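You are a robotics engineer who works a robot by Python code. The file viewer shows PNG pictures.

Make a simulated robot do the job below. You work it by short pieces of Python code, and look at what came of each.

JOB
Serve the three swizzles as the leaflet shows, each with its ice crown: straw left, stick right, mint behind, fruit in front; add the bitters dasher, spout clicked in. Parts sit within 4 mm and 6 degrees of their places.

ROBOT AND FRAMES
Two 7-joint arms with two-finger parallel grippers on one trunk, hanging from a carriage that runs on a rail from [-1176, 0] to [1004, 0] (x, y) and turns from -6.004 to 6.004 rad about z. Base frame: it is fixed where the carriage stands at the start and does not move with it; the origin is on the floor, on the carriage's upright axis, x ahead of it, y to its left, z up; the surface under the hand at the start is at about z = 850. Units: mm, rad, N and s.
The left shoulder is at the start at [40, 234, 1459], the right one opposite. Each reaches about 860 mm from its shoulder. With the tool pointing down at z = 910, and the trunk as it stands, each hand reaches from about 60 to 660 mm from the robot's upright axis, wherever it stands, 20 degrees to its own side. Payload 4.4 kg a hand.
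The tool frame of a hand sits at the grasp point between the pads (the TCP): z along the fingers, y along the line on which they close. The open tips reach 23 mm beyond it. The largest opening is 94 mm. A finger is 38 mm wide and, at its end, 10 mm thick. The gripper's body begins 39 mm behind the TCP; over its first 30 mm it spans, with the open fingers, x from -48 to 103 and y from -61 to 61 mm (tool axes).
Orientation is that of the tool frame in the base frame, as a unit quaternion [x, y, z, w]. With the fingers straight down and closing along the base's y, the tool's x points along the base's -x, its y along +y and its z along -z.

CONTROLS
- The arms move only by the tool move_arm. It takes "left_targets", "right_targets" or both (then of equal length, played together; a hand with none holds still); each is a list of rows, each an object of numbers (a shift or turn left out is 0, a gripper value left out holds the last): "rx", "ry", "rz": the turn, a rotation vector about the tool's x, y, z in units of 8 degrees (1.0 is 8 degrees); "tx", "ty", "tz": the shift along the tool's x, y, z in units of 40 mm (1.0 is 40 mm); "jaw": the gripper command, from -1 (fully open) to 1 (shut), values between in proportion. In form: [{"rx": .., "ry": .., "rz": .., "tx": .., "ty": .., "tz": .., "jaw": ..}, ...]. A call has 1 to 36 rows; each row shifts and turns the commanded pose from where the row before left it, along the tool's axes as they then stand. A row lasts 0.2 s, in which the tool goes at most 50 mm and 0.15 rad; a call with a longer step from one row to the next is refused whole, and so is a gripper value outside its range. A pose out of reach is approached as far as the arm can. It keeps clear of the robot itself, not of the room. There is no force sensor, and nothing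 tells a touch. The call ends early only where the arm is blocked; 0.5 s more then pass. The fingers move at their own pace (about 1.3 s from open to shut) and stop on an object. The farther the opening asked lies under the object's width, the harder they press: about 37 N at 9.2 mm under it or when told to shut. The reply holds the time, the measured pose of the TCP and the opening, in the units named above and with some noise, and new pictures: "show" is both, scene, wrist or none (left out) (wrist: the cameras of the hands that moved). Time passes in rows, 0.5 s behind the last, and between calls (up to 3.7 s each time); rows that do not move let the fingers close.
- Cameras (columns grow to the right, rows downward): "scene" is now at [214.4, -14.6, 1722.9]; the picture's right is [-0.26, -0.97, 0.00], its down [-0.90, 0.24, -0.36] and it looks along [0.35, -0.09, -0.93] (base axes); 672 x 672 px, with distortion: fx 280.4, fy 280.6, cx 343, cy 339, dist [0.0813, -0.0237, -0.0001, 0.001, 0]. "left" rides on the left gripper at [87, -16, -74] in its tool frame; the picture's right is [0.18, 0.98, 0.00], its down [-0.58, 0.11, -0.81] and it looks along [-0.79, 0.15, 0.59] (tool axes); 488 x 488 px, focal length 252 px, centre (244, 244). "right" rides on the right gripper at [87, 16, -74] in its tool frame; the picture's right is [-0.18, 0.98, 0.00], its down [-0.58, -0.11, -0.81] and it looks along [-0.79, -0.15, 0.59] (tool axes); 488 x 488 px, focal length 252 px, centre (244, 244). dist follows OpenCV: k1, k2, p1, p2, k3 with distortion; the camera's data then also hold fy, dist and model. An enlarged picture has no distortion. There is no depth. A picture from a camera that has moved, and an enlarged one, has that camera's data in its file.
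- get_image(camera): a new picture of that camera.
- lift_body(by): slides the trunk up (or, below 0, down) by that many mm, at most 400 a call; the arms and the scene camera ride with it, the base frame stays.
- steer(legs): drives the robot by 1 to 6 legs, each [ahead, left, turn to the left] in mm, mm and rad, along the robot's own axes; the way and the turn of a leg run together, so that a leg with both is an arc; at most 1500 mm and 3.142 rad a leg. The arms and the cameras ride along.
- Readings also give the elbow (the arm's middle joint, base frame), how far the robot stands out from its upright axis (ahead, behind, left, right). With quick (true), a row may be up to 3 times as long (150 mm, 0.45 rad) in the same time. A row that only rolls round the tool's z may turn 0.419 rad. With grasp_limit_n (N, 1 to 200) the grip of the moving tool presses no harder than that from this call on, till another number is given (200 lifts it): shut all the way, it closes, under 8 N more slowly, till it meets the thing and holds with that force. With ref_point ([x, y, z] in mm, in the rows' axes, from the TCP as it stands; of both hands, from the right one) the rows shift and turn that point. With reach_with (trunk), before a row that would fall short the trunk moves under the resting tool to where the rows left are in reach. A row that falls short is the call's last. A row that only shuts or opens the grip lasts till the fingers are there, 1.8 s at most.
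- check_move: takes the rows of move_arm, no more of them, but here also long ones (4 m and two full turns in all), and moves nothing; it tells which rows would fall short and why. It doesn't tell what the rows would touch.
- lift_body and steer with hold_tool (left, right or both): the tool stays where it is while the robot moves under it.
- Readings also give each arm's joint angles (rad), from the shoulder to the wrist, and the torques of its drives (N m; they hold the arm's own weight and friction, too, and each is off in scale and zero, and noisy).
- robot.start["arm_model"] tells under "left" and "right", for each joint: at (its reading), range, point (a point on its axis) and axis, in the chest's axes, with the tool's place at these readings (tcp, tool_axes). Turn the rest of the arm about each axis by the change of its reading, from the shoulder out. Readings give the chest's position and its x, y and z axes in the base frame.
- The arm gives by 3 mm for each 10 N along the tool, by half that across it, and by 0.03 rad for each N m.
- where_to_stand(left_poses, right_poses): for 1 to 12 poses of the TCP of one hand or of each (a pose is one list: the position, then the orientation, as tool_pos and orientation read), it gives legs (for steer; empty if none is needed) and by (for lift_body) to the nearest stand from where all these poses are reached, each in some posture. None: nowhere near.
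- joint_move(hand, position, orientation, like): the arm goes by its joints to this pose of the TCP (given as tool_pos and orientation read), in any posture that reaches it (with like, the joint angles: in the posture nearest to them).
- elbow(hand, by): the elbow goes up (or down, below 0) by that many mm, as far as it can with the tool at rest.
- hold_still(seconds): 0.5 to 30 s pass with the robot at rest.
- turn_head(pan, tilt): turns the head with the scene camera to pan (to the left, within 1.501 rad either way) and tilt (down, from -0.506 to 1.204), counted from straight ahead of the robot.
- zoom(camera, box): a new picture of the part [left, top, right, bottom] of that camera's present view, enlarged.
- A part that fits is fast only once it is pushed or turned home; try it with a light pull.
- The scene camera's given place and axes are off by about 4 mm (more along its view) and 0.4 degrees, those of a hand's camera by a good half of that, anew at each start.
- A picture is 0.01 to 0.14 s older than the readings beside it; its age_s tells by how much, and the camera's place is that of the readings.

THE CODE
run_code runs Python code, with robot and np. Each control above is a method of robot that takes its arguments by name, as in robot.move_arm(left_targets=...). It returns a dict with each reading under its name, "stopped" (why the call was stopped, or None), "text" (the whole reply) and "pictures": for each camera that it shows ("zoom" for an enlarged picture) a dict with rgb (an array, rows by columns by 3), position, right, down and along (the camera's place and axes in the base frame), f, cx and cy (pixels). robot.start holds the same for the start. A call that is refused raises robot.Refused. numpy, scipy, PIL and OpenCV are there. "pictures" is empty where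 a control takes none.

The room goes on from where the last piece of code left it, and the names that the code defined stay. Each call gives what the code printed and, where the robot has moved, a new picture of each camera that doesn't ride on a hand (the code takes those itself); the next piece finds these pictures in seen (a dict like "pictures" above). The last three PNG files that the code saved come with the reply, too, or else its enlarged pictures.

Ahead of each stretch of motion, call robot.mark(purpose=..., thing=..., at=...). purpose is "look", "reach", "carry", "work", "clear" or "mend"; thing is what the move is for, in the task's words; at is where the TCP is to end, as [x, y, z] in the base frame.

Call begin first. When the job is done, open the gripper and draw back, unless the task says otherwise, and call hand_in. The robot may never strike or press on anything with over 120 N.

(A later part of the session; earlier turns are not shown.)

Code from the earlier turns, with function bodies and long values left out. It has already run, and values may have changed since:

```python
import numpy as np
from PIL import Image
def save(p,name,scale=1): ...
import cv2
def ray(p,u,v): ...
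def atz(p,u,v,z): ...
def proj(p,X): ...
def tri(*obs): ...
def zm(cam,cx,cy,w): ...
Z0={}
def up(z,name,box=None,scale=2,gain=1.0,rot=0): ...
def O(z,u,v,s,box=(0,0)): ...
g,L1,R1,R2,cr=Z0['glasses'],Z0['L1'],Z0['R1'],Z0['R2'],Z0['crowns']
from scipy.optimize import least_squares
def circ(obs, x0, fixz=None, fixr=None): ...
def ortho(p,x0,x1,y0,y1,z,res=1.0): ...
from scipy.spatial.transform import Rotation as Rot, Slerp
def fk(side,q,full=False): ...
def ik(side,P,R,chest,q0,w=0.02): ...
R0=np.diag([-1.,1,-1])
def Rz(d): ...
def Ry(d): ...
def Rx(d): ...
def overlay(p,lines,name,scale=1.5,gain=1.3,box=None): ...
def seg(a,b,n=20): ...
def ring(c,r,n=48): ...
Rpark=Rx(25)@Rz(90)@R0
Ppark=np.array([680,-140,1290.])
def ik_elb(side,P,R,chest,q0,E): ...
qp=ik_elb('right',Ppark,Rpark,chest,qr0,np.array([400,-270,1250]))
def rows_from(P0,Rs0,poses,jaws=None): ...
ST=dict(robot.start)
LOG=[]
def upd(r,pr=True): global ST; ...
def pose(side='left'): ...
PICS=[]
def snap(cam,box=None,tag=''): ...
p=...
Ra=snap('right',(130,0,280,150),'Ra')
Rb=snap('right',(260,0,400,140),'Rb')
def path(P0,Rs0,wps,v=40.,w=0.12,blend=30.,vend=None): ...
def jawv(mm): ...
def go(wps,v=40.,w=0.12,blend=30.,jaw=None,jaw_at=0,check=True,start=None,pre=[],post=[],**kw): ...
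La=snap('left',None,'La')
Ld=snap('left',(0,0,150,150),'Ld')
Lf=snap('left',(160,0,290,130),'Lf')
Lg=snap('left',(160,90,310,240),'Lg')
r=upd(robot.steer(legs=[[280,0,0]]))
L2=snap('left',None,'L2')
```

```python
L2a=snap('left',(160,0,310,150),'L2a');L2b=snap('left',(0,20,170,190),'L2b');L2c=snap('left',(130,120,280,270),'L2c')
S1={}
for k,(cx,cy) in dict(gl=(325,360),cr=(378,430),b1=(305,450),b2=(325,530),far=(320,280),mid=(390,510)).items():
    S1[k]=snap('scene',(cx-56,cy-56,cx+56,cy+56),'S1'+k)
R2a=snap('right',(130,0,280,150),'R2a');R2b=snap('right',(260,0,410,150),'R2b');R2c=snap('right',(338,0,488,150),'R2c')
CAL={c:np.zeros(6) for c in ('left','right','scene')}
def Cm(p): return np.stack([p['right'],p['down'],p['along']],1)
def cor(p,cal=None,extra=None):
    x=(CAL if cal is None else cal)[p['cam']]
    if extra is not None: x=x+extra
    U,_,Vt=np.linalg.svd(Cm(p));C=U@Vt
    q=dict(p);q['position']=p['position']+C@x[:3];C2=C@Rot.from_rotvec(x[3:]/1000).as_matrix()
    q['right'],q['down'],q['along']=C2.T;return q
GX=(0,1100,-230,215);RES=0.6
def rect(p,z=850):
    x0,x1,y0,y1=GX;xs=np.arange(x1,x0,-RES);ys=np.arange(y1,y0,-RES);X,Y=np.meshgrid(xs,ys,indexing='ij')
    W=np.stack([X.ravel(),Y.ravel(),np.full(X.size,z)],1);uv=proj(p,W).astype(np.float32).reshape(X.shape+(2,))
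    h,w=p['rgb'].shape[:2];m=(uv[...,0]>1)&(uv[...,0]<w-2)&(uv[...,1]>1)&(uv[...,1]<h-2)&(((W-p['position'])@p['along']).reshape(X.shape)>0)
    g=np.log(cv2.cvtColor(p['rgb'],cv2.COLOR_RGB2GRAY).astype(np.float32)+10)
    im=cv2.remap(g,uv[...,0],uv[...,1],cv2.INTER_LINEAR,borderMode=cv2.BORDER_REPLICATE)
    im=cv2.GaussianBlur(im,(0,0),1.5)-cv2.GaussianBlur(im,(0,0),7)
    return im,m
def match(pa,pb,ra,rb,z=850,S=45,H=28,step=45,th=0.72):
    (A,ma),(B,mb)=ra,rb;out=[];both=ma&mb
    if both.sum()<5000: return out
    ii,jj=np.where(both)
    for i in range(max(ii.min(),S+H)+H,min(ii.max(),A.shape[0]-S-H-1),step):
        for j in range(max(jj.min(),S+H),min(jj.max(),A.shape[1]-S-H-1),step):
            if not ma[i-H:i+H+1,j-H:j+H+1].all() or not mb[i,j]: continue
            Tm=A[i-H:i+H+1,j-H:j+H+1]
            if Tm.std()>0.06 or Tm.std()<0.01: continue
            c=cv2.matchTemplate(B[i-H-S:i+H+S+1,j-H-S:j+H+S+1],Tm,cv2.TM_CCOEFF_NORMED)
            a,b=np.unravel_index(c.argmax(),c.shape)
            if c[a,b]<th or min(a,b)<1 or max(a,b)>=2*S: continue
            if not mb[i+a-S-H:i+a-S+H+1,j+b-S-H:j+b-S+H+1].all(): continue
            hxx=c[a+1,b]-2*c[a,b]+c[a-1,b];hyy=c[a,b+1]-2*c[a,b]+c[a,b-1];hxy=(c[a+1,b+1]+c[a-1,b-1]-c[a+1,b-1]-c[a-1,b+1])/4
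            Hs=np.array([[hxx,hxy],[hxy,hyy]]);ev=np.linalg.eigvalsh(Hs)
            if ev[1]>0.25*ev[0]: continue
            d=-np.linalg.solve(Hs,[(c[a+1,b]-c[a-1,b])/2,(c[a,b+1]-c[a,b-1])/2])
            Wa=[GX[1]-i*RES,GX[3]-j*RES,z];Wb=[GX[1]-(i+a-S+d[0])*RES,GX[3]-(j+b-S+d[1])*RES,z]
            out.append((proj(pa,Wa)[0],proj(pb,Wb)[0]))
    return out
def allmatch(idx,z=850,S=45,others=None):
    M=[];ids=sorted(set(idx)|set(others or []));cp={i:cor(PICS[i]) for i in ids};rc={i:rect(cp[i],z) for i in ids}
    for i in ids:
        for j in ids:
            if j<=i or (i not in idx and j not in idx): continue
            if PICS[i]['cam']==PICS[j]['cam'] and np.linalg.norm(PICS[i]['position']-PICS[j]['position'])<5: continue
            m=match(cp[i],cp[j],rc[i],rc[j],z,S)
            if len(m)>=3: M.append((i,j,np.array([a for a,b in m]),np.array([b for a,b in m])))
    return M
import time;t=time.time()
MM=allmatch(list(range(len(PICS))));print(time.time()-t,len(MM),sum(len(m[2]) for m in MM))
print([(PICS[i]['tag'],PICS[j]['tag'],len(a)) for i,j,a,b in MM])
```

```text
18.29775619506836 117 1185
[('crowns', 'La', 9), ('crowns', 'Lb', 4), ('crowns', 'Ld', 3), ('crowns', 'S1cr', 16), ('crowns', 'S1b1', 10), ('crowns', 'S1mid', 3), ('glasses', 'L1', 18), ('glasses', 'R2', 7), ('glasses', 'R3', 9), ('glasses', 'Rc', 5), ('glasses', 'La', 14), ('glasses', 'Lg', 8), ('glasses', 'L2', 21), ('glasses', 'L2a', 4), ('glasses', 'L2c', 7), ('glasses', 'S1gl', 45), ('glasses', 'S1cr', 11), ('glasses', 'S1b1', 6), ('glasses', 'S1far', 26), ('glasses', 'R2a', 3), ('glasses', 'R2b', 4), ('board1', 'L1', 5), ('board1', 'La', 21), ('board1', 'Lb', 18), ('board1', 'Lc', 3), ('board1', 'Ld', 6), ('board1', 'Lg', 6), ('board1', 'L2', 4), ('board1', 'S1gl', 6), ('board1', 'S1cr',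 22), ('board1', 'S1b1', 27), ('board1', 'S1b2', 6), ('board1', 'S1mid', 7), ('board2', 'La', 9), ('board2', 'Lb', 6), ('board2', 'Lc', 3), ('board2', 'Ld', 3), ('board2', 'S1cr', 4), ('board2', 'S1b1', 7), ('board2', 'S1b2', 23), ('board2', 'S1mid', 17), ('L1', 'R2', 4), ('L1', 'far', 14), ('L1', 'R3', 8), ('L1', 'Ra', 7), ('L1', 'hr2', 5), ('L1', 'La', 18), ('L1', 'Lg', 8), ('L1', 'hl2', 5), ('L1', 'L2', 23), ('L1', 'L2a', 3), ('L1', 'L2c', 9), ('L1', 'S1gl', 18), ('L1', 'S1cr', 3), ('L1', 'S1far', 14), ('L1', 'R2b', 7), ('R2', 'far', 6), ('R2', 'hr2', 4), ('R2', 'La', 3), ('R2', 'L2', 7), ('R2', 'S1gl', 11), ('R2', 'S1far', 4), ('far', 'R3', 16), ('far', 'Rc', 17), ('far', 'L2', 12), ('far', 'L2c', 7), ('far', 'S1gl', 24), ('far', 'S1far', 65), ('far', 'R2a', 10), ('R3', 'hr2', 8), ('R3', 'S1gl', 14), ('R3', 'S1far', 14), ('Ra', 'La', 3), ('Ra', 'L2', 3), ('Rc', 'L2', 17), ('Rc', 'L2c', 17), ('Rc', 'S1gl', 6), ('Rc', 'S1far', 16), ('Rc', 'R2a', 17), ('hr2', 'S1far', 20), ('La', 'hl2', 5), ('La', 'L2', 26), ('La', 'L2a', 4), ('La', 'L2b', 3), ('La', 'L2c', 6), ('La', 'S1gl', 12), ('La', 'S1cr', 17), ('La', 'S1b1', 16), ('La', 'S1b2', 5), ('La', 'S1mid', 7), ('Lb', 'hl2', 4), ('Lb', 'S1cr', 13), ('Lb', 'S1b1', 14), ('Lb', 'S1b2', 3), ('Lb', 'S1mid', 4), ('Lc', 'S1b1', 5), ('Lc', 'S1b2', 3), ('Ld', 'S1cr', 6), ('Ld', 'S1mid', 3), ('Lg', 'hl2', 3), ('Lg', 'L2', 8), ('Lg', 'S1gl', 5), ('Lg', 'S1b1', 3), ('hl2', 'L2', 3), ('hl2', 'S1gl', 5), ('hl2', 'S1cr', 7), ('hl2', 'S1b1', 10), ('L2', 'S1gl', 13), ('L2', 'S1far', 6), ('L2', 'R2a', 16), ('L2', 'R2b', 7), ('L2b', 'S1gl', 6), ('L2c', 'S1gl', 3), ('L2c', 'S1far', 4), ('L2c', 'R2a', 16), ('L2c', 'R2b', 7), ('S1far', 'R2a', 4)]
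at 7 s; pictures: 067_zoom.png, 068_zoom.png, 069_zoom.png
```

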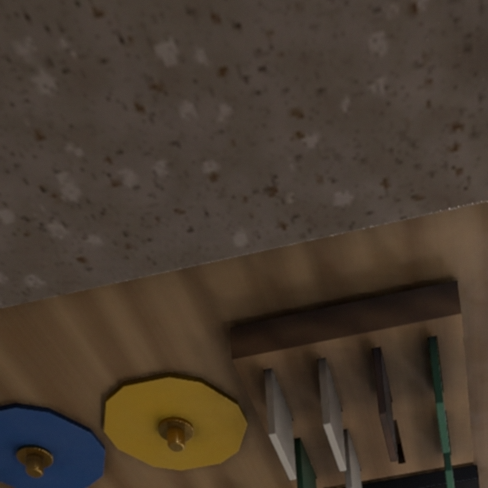

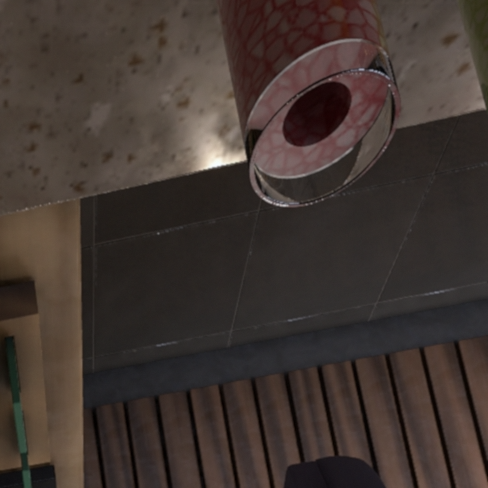

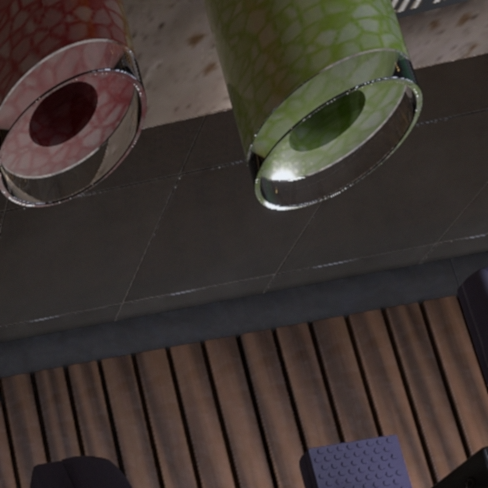

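```python
def pkey(p): return (p['cam'],)+tuple(np.round(p['position']/3).astype(int))
def planepts(p,uv,z):
    if 'dist' in p: return np.array([atz(p,u,v,z) for u,v in uv])
    d=p['along']+((uv[:,0]-p['cx'])/p['f'])[:,None]*p['right']+((uv[:,1]-p['cy'])/p['f'])[:,None]*p['down']
    return p['position']+d*((z-p['position'][2])/d[:,2])[:,None]
def ba(MM,posesig=(0.7,1.0),extra_res=None,verbose=True):
    keys=sorted({(PICS[i]['cam'],PICS[i]['t'] if PICS[i]['cam']=='left' else round(PICS[i]['position'][0]/20)) for m in MM for i in m[:2]})
    kk=lambda p:(p['cam'],p['t'] if p['cam']=='left' else round(p['position'][0]/20))
    ki={k:n for n,k in enumerate(keys)};ids=sorted({i for m in MM for i in m[:2]})
    def un(x): return {c:x[6*n:6*n+6] for n,c in enumerate(('left','right','scene'))},x[18],x[19:].reshape(-1,6)
    def f(x,raw=False):
        cal,z,e=un(x);cp={i:cor(PICS[i],cal,e[ki[kk(PICS[i])]]) for i in ids}
        res=[(planepts(cp[i],a,z)-planepts(cp[j],b,z))[:,:2] for i,j,a,b in MM]
        if raw: return res
        res=np.concatenate(res);n=np.linalg.norm(res,axis=1,keepdims=True)/0.4
        res=res/0.4*np.sqrt(np.log1p(n*n)/(n*n+1e-9))*0.5
        pr=np.r_[cal['left']/([2.5]*3+[4.5]*3),cal['right']/([2.5]*3+[4.5]*3),cal['scene']/([4,4,7]+[8]*3),(z-850)/5,(e/([posesig[0]]*3+[posesig[1]]*3)).ravel()]
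        return np.r_[res.ravel(),pr,extra_res(cal) if extra_res else []]
    x0=np.r_[CAL['left'],CAL['right'],CAL['scene'],ZC,np.zeros(6*len(keys))]
    if not CAL['scene'].any():
        g=lambda x:np.r_[np.concatenate(f(np.r_[x,x0[19:]],True)).ravel(),x[:18]/5,(x[18]-850)/5]
        x0[:19]=least_squares(g,x0[:19],loss='soft_l1').x
    s=least_squares(f,x0,max_nfev=40);cal,z,e=un(s.x);sd=np.sqrt(np.diag(np.linalg.inv(s.jac.T@s.jac)))
    n=np.linalg.norm(np.concatenate(f(s.x,True)),axis=1)
    if verbose:
        for i,c in enumerate(cal): print(c,cal[c],'sd',sd[6*i:6*i+6])
        print('z',round(z,1),sd[18].round(1),'res pct',np.percentile(n,[25,50,75,90]).round(2).tolist())
        for k in keys: print(k,e[ki[k]])
    return cal,z,{k:e[ki[k]] for k in keys}
ZC=850.
cal,z,E=ba(MM)
```

```text
left [-1.5 -2.4 -0.7  1.6  1.6  0.8] sd [1.  1.5 1.1 0.9 1.7 1.3]
right [ 1.8  0.2  0.5  3.9 -3.   0.2] sd [0.9 1.6 1.  1.2 1.7 1.2]
scene [-0.2 -5.7 -3.7  8.9  7.4  3.1] sd [1.5 1.5 1.8 1.3 1.7 1.7]
z 850.5 1.7 res pct [0.11, 0.18, 0.34, 0.86]
('left', 0) [-0.3 -0.1 -0.6  0.7 -0.8 -0.7]
('left', 4.8) [ 0.1 -0.2  0.1 -0.2  0.5  0.4]
('left', 7.0) [ 0.1  0.2  0.5 -0.5  0.3  0.3]
('right', 24) [ 0.1  0.  -0.   0.  -0.1 -0.1]
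('right', 33) [ 0.3  0.3  0.1 -0.2  0.7 -0.2]
('right', 47) [-0.2 -0.3 -0.1  0.3 -0.7  0.3]
('scene', 11) [-0.1 -0.4  0.   0.2 -0.   0. ]
('scene', 25) [ 0.1  0.2 -0.1 -0.1  0.1  0. ]
at 7 s; pictures: none, as the robot has not moved
```

```python
CAL=cal;ZC=z
F1=snap('left',(50,135,190,275),'F1');F2=snap('left',(290,165,430,305),'F2')
def T2B(p,X):
    st=p['st'];R=Rot.from_quat(st['left_orientation']).as_matrix();return np.array(st['left_tool_pos'])+np.array(X,float)@R.T
def fl(s,op=94.1): return [[-19,s*op/2,-39],[-19,s*op/2,23],[19,s*op/2,23],[19,s*op/2,-39]]
for n,F,s in (('a',F1,-1),('b',F2,1)):
    overlay(cor(F),[T2B(F,fl(s)),T2B(F,[[0,s*47.05,-39],[0,s*47.05,23]]),T2B(F,[[0,s*47.05,0]])],n+'.png',scale=2,gain=1.3)
```

```text
at 7 s; pictures: a.png, b.png
```

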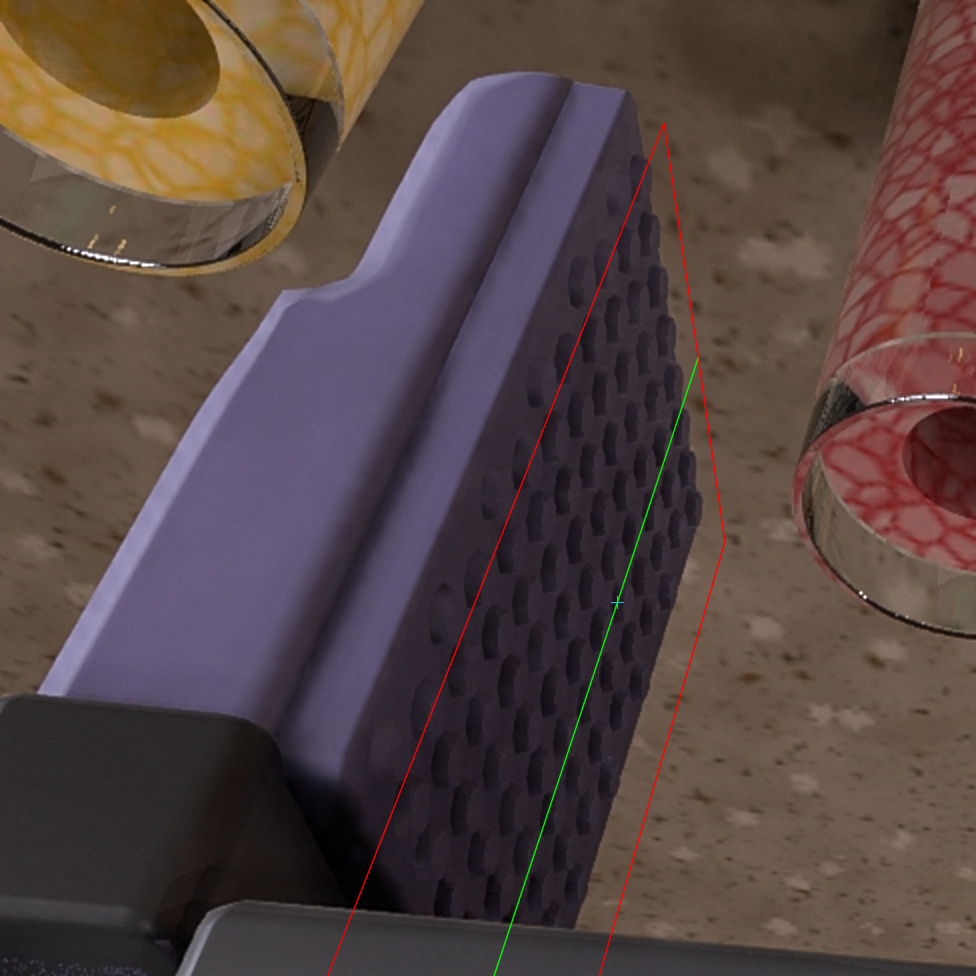

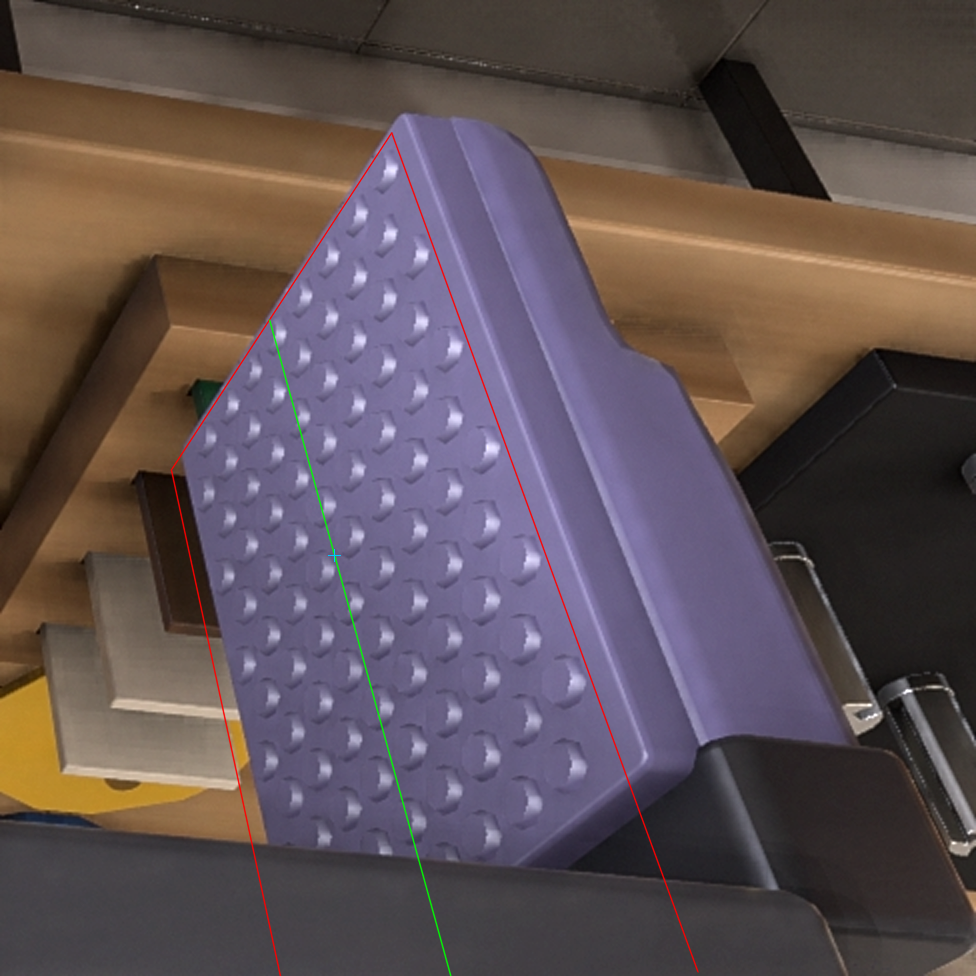

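```python
seenk=set()
for p in PICS:
    if p['cam']=='scene' or (p['cam'],p['t']) in seenk: continue
    seenk.add((p['cam'],p['t']));st=p['st'];s=p['cam'];R=Rot.from_quat(st[s+'_orientation']).as_matrix()
    print(s,p['t'],(R.T@(p['position']-st[s+'_tool_pos'])).round(2).tolist(),(R.T@p['along']*1000).round(1),(R.T@p['right']*1000).round(1))
```

```text
left 0 [85.4, -16.2, -73.6] [-792.3  148.6  591.7] [183.6 983.   -1.1]
right 0 [87.3, 14.75, -74.97] [-792.2 -150.   591.6] [-184.5  982.9    2.1]
right 2.4 [88.36, 15.23, -73.97] [-790.7 -150.8  593.3] [-186.5  982.5    1.1]
left 4.8 [85.8, -15.9, -74.7] [-792.7  148.7  591.2] [184.3 982.9  -0.2]
left 7.0 [88.03, -15.12, -74.9] [-792.2  147.4  592.4] [183.3 983.    0.5]
right 7.0 [87.71, 16.37, -74.85] [-792.3 -147.9  592. ] [-183.1  983.1    0.5]
at 7 s; pictures: none, as the robot has not moved
```

```python
al=np.array([-.7922,.1487,.5918]);al/=np.linalg.norm(al);ri=np.array([.1841,.9829,0]);ri-=al*(ri@al);ri/=np.linalg.norm(ri)
CT=dict(position=np.array([87.1,-15.6,-74.4]),right=ri,down=np.cross(al,ri),along=al)
def intool(p,cal=None):
    q=dict(p);q.update(CT);return cor(q,cal)
fo=[(F1,(628,91),(1,-1,0)),(F1,(698,530),(-1,-1,0)),(F1,(343,775),(1,-1,1)),(F2,(403,116),(1,1,0)),(F2,(185,452),(-1,1,0)),(F2,(646,757),(1,1,1))]
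def fres(cal,show=False):
    A=[];b=[]
    for F,uv,(sx,sy,k) in fo:
        o,d=ray(*O(intool(F,cal),*uv,2));M=np.eye(3)-np.outer(d,d)
        J=np.array([[sx,0,0,0],[0,sy,0,0],[0,0,1-k,k]],float);A.append(M@J/0.25);b.append(M@o/0.25)
    A.append(np.diag([1/.5,1/.6,1/.6,1/50]));b.append(np.array([18.8/.5,47.5/.6,22.8/.6,-20/50]))
    A=np.vstack(A);b=np.concatenate(b);x=np.linalg.lstsq(A,b,rcond=None)[0]
    if show: print('pad',x,(A@x-b))
    return A@x-b
CAL,ZC,E=ba(MM,extra_res=fres);fres(CAL,True)
Lgc=cor(Lg)
print('lab',tri(O(cor(g),183,901,1.5),O(cor(L1),672,218,2),O(Lgc,505,756,2),O(cor(Rb),93,277,2)))
print('corner',tri(O(cor(g),479,814,1.5),O(cor(L1),315,168,2),O(Lgc,145,725,2)),tri(O(cor(g),124,909,1.5),O(cor(L1),739,244,2),O(Lgc,570,770,2),O(cor(Rb),85,346,2)))
print('green ice',tri(O(cor(g),198,560,1.5),O(cor(L1),437,558,2),O(cor(Ra),749,515,2),O(cor(L2),345,158,1.5)))
print('red ice',tri(O(cor(g),231,223,1.5),O(cor(Ra),241,515,2),O(cor(L2),286,301,1.5)))
print('yel ice',tri(O(cor(g),635,296,1.5),O(cor(L2),98,207,1.5)))
gr=[O(cor(g),*q,1.5) for q in [(87,545),(190,450),(289,530),(180,622),(115,480),(260,474)]]+[O(cor(L1),*q,2) for q in [(292,535),(360,470),(543,625),(465,688),(340,628),(450,503)]]+[O(cor(Ra),*q,2) for q in [(635,570),(875,555),(745,659),(765,463)]]
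print('green rim',circ(gr,[670,100,990,30]))
print('spout tip',tri(O(Lgc,854,394,2),O(cor(Rb),631,408,2)))
up(L2a,'a.png',scale=2);up(L2b,'b.png',scale=2);up(Lf,'c.png',scale=2,gain=1.6)
```

```text
left [-0.3 -1.5 -0.1  1.8  0.1  2. ] sd [0.2 0.5 0.9 0.9 1.5 1.1]
right [ 1.9  0.6  0.4  3.9 -4.4  0.7] sd [0.9 1.  0.9 1.2 1.6 1.2]
scene [-1.5 -6.1 -4.3  8.9  8.3  4.6] sd [1.4 1.1 1.4 1.3 1.6 1.5]
z 850.6 1.0 res pct [0.11, 0.18, 0.34, 0.86]
('left', 0) [-0.5 -0.1 -0.6  0.7 -0.8 -0.9]
('left', 4.8) [ 0.1 -0.4 -0.2 -0.1  0.6  0.3]
('left', 7.0) [-0.3  0.   0.4 -0.3  0.2  0.1]
('right', 24) [ 0.6 -0.  -0.2  0.3  0.2  0.3]
('right', 33) [ 0.1  0.4  0.3 -0.4  0.6 -0.3]
('right', 47) [-0.5 -0.3 -0.1  0.3 -1.   0.1]
('scene', 11) [-0.3 -0.3 -0.   0.2 -0.1  0.1]
('scene', 25) [ 0.2  0.1 -0.  -0.   0.2 -0. ]
pad [ 18.9  48.   22.9 -28.1] [-1.   0.2 -0.6  1.3 -0.1  1.4  0.2  0.3  0.5  0.6  0.5  0.1 -1.4 -0.8 -1.  -0.   0.4 -0.5  0.2  0.8  0.2 -0.2]
lab (array([639.7, 128. , 872.1]), [0.9, 1.1, 1.1, 1.0])
corner (array([646.3,  28.2, 871.7]), [1.5, 0.7, 1.1]) (array([642.7, 147.1, 871.3]), [1.0, 0.8, 1.2, 0.9])
green ice (array([693.3,  86. , 983.5]), [0.2, 0.6, 0.2, 0.5])
red ice (array([810.2,  55.1, 983.6]), [0.3, 0.1, 0.3])
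yel ice (array([750.3, -61.3, 983.7]), [0.2, 0.2])
green rim (array([693.6,  86.2, 998.3,  29.2]), 1.85)
spout tip (array([498.4, 179.1, 896.2]), [0.6, 0.6])
at 7 s; pictures: a.png, b.png, c.png
```

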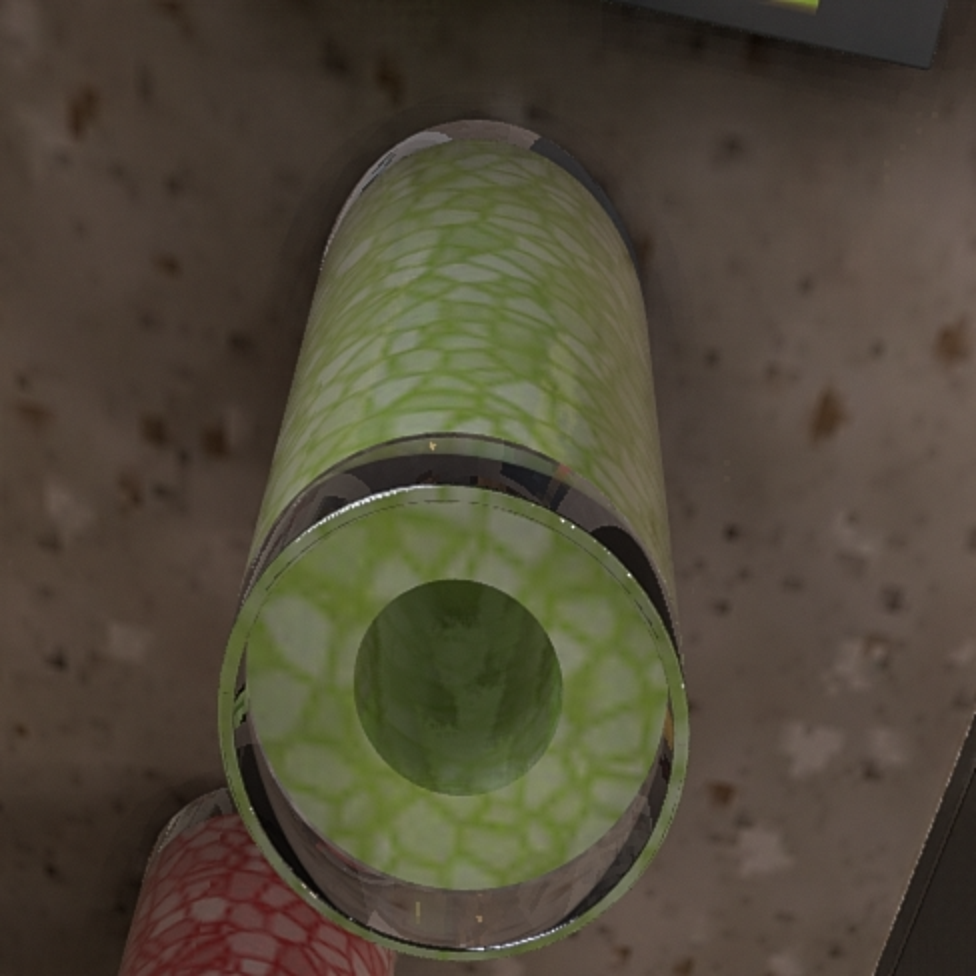

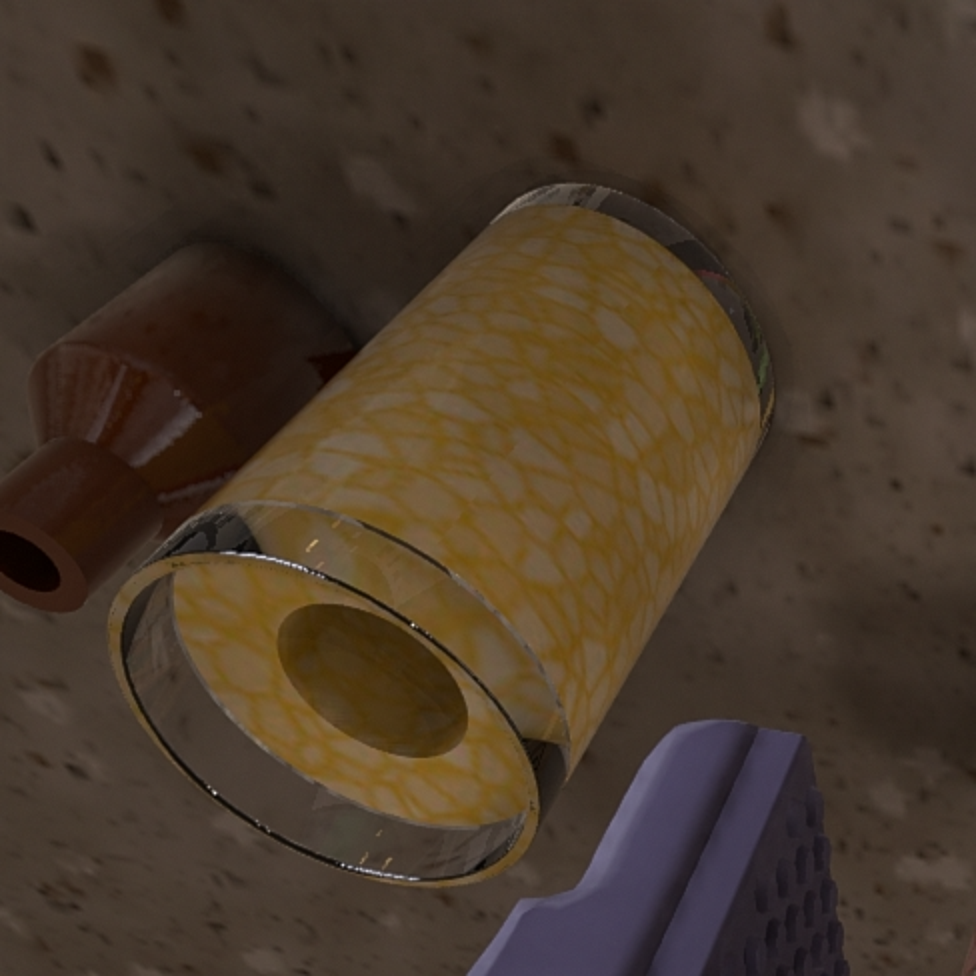

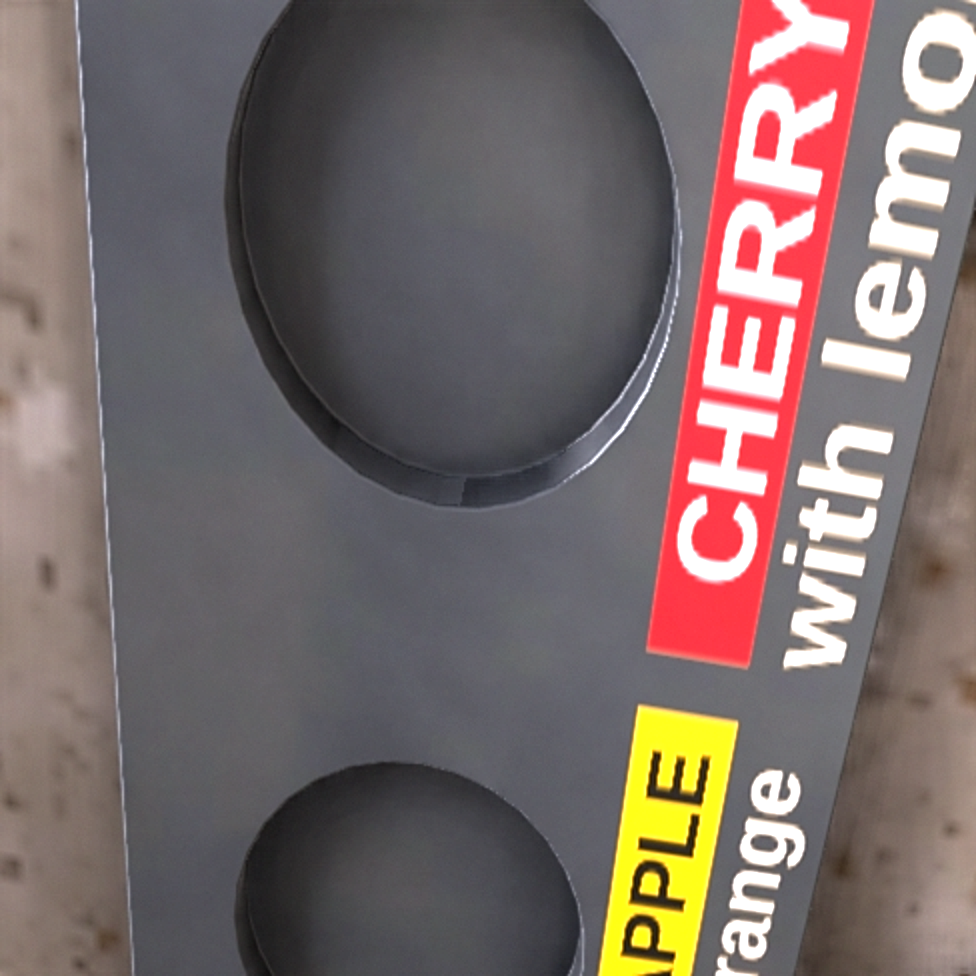

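```python
ZB=871.5
Lfc=cor(Lf)
w3=circ([O(Lfc,*q,2) for q in [(224,175),(243,320),(330,450),(470,508),(580,475),(682,255),(640,65),(270,25)]],[390,80,ZB,32],fixz=ZB)
w3f=circ([O(Lfc,*q,2) for q in [(241,175),(290,365),(465,477),(600,430),(673,250)]],[390,80,862,32],fixr=w3[0][3])
w2=circ([O(Lgc,*q,2) for q in [(204,200),(345,74),(505,235),(368,367),(240,305),(460,120),(470,330)]],[490,80,ZB,32],fixz=ZB)
w1=circ([O(Lgc,*q,2) for q in [(210,588),(320,504),(452,605),(345,696),(250,665),(420,540)]],[590,80,ZB,32],fixz=ZB)
print(w1,w2,w3,w3f)
for z in (858,860,862,864): print(z,np.linalg.norm(atz(*O(Lgc,362,337,2),z)[:2]-w2[0][:2]).round(1),np.linalg.norm(atz(*O(Lgc,342,667,2),z)[:2]-w1[0][:2]).round(1))
a=atz(*O(Lfc,77,5,2),ZB);b=atz(*O(Lgc,145,725,2),ZB);print('edge',a,b,np.degrees(np.arctan2(*(b-a)[1::-1])))
print('rim',circ([O(cor(L2a),*q,2) for q in [(218,710),(430,484),(690,730),(470,960),(290,545),(630,572),(310,900),(620,900)]],[693,86,998.5,30],fixz=998.5))
print('rim y',circ([O(cor(L2b),*q,2) for q in [(107,630),(230,550),(538,810),(430,887),(215,800),(415,622)]],[750,-61,998.5,30],fixz=998.5))
print('base',circ([O(cor(L2a),*q,2) for q in [(480,119),(380,165),(600,185),(335,230)]],[693,86,ZC,30],fixz=ZC))
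ims=[overlay(cor(S1[k]),[ring(w[0][:3],w[0][3]) for w in (w1,w2,w3)],None,scale=1.5,gain=1.6) for k in ('b1','b2')]
Image.fromarray(ims[0]).save('a.png');Image.fromarray(ims[1]).save('b.png');up(S1['cr'],'c.png',scale=1.5,gain=1.3)
```

```text
(array([596.5,  76. , 871.5,  31.2]), 0.34) (array([496.4,  73.2, 871.5,  31.4]), 0.55) (array([396.1,  70. , 871.5,  31.5]), 0.28) (array([399.3,  69.9, 850.6,  31.5]), 0.45)
858 32.3 33.1
860 31.1 31.2
862 29.8 29.4
864 28.6 27.6
edge [380.8  19.9 871.5] [648.1  28.2 871.5] 1.7887188085564145
rim (array([693.4,  86.7, 998.5,  29. ]), 0.27)
rim y (array([751.1, -61.7, 998.5,  29.1]), 0.25)
base (array([693.4,  86.9, 850.6,  28.9]), 0.28)
at 7 s; pictures: a.png, b.png, c.png
```

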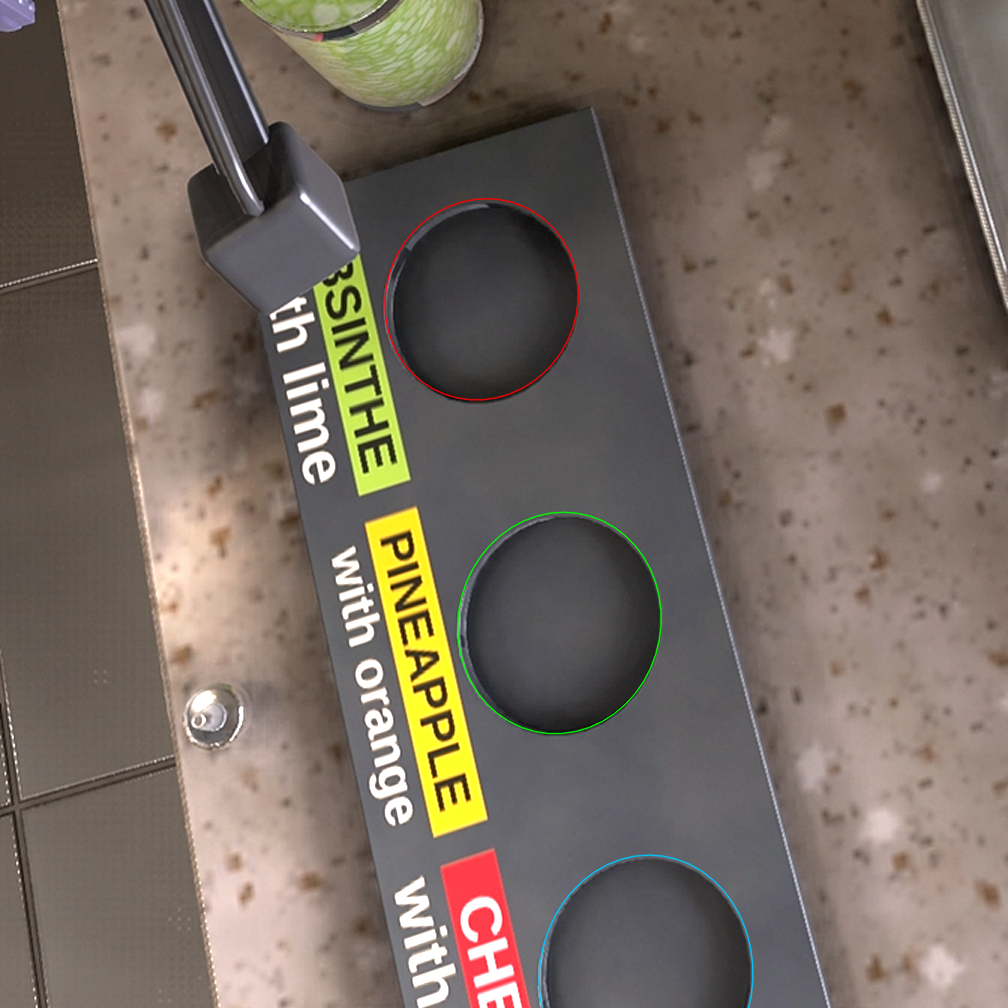

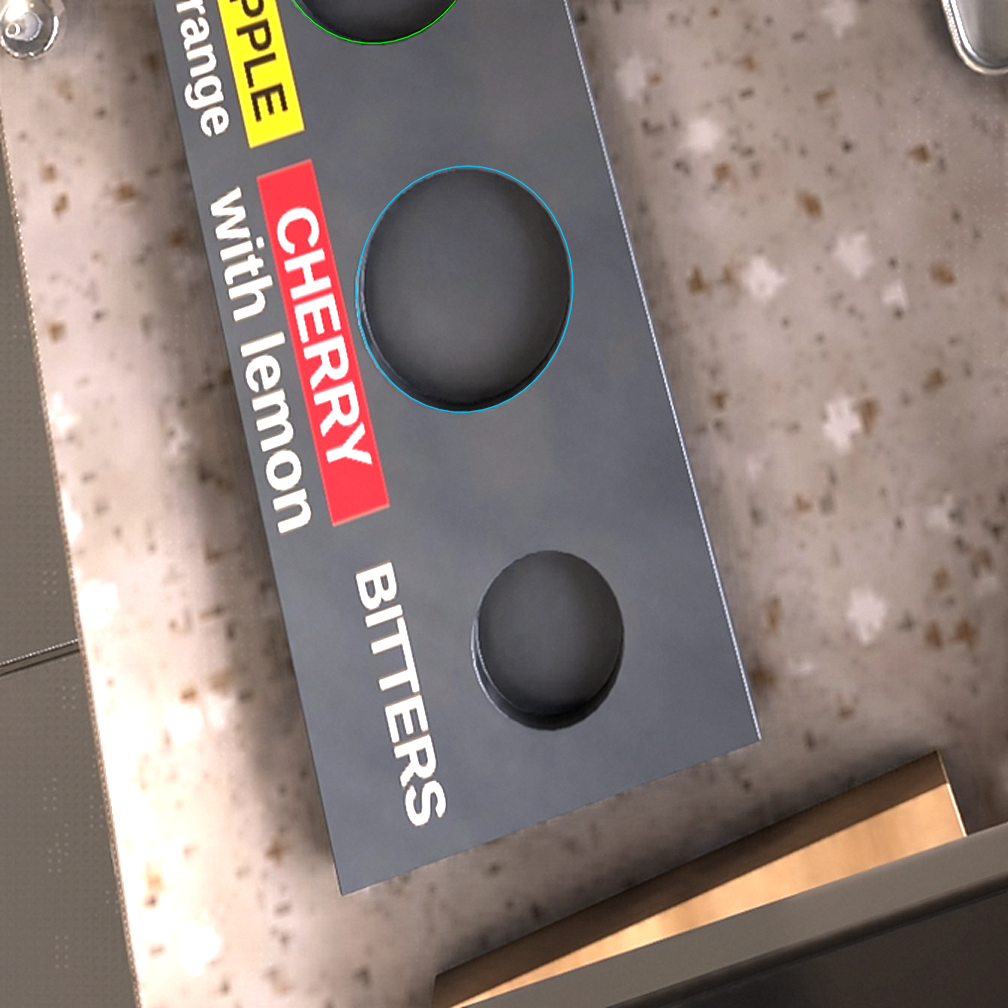

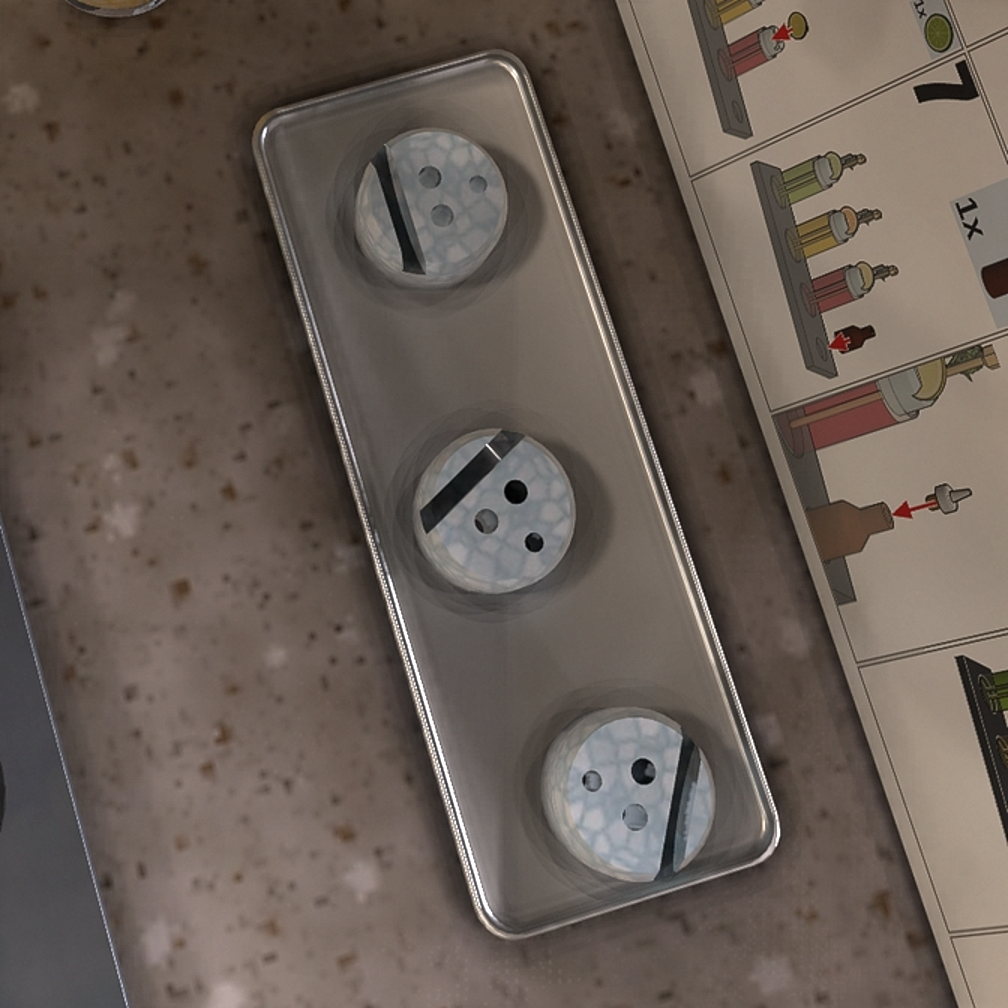

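```python
WELL=[np.array([596.3,76.1]),np.array([496.2,73.1]),np.array([396.1,70.0])];BYAW=1.76
def toolpose(p):
    # hand pose implied by a left-camera picture
    U,_,Vt=np.linalg.svd(Cm(p));R=(U@Vt)@Cm(CT).T;return p['position']-R@CT['position'],R
def grip(n=25,**kw):
    return upd(robot.move_arm(left_targets=[{'jaw':1.0}],grasp_limit_n=n,**kw))
robot.mark(purpose='reach',thing='green swizzle glass',at=[693.5,86.7,985])
go([((693.5,86.7,1050),R0),((693.5,86.7,985),R0)],v=35,jaw=80)
a=snap('left',None,'g1pre');print(toolpose(a)[0])
overlay(cor(a),[ring((693.4,86.7,998.5),29),ring((693.4,86.7,ZC),29),ring((*WELL[0],ZB),31.4)],'a.png',scale=2,gain=1.1)
```

```text
t 8.8 stopped stopped in row 7 (left hand): the arm was blocked; the commanded pose is now the measured one | L [694.2, 78.7, 1019.8] [0.009, 0.999, -0.042, -0.009] open 80.2 | chest [280.5, -0.3, 1458.0] | Relb [667.0, -283.9, 1318.8] Lelb [555.7, 386.5, 1209.4]
  rows 7 err [ 0.7 -8.  34.8] deg [-4.81, 1.03, -1.03]
[ 695.1   78.7 1020. ]
at 9 s; pictures: scene, a.png
```

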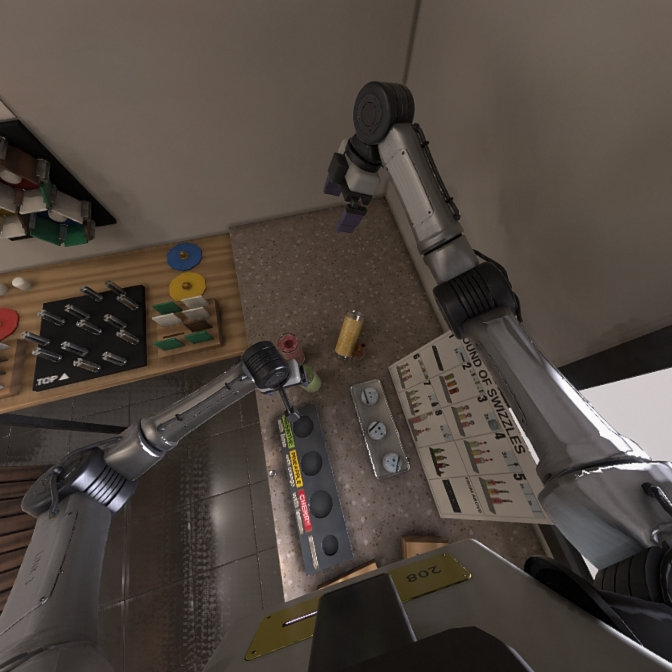

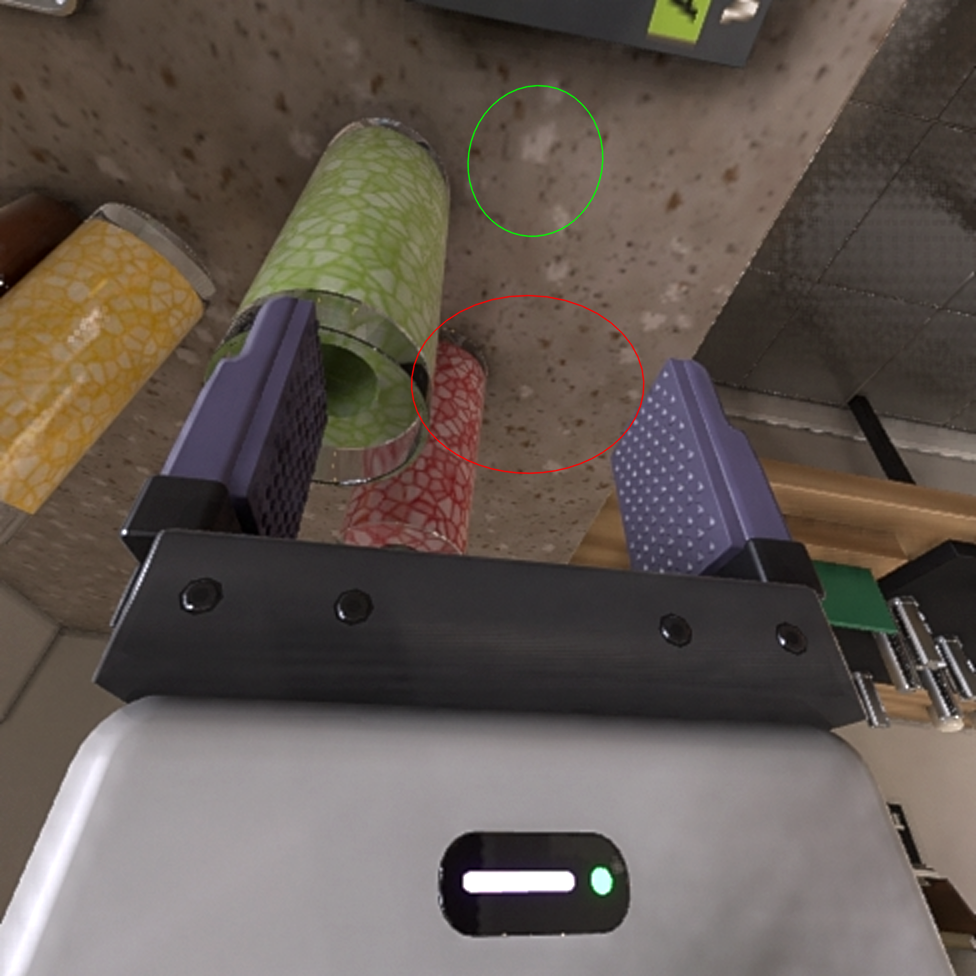

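```python
print(ST['text'])
Sa=snap('scene',(275,295,387,407),'Sa');up(Sa,'a.png',scale=1.5,gain=1.5)
Rr_=snap('right',(288,0,488,200),'Rr');up(Rr_,'b.png',scale=2,gain=1.5)
Lr=snap('left',(0,40,260,300),'Lr');up(Lr,'c.png',scale=2,gain=1.2)
```

```text
clock: 8.8
left_tool_pos: [694.2, 78.7, 1019.8]
left_orientation: [0.009, 0.999, -0.042, -0.009]
left_opening: 80.2
left_joint angles: [0.738, 0.497, -1.307, 1.785, 0.881, -1.477, 1.176]
left_joint torques: [13.0, 1.82, 5.39, 3.76, -0.13, -0.28, 0.0]
left_elbow: [555.7, 386.5, 1209.4]
right_tool_pos: [961.0, -138.7, 1290.0]
right_orientation: [0.691, -0.69, -0.154, -0.153]
right_opening: 94.0
right_joint angles: [1.107, 0.164, -0.424, 1.025, 0.942, -1.866, -1.11]
right_joint torques: [24.76, 3.44, 4.91, 4.95, 0.45, -0.31, 0.25]
right_elbow: [667.0, -283.9, 1318.8]
left joints allow a turn about the tool's z of: [4.538, -2.793]
trunk travel left (down, up): [-598.0, 172.0]
robot x, y, heading: [279.8, -0.2, 0.006]
stands out: [741.0, 94.0, 457.0, 356.0]
chest position: [280.5, -0.3, 1458.0]
chest axes: [[1.0, 0.0013, 0.0003], [-0.0013, 1.0, -0.0005], [-0.0003, 0.0005, 1.0]]
head pan, tilt: [-0.262, 1.201]
stopped in row 7 (left hand): the arm was blocked; the commanded pose is now the measured one
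at 11 s; pictures: a.png, b.png, c.png
```

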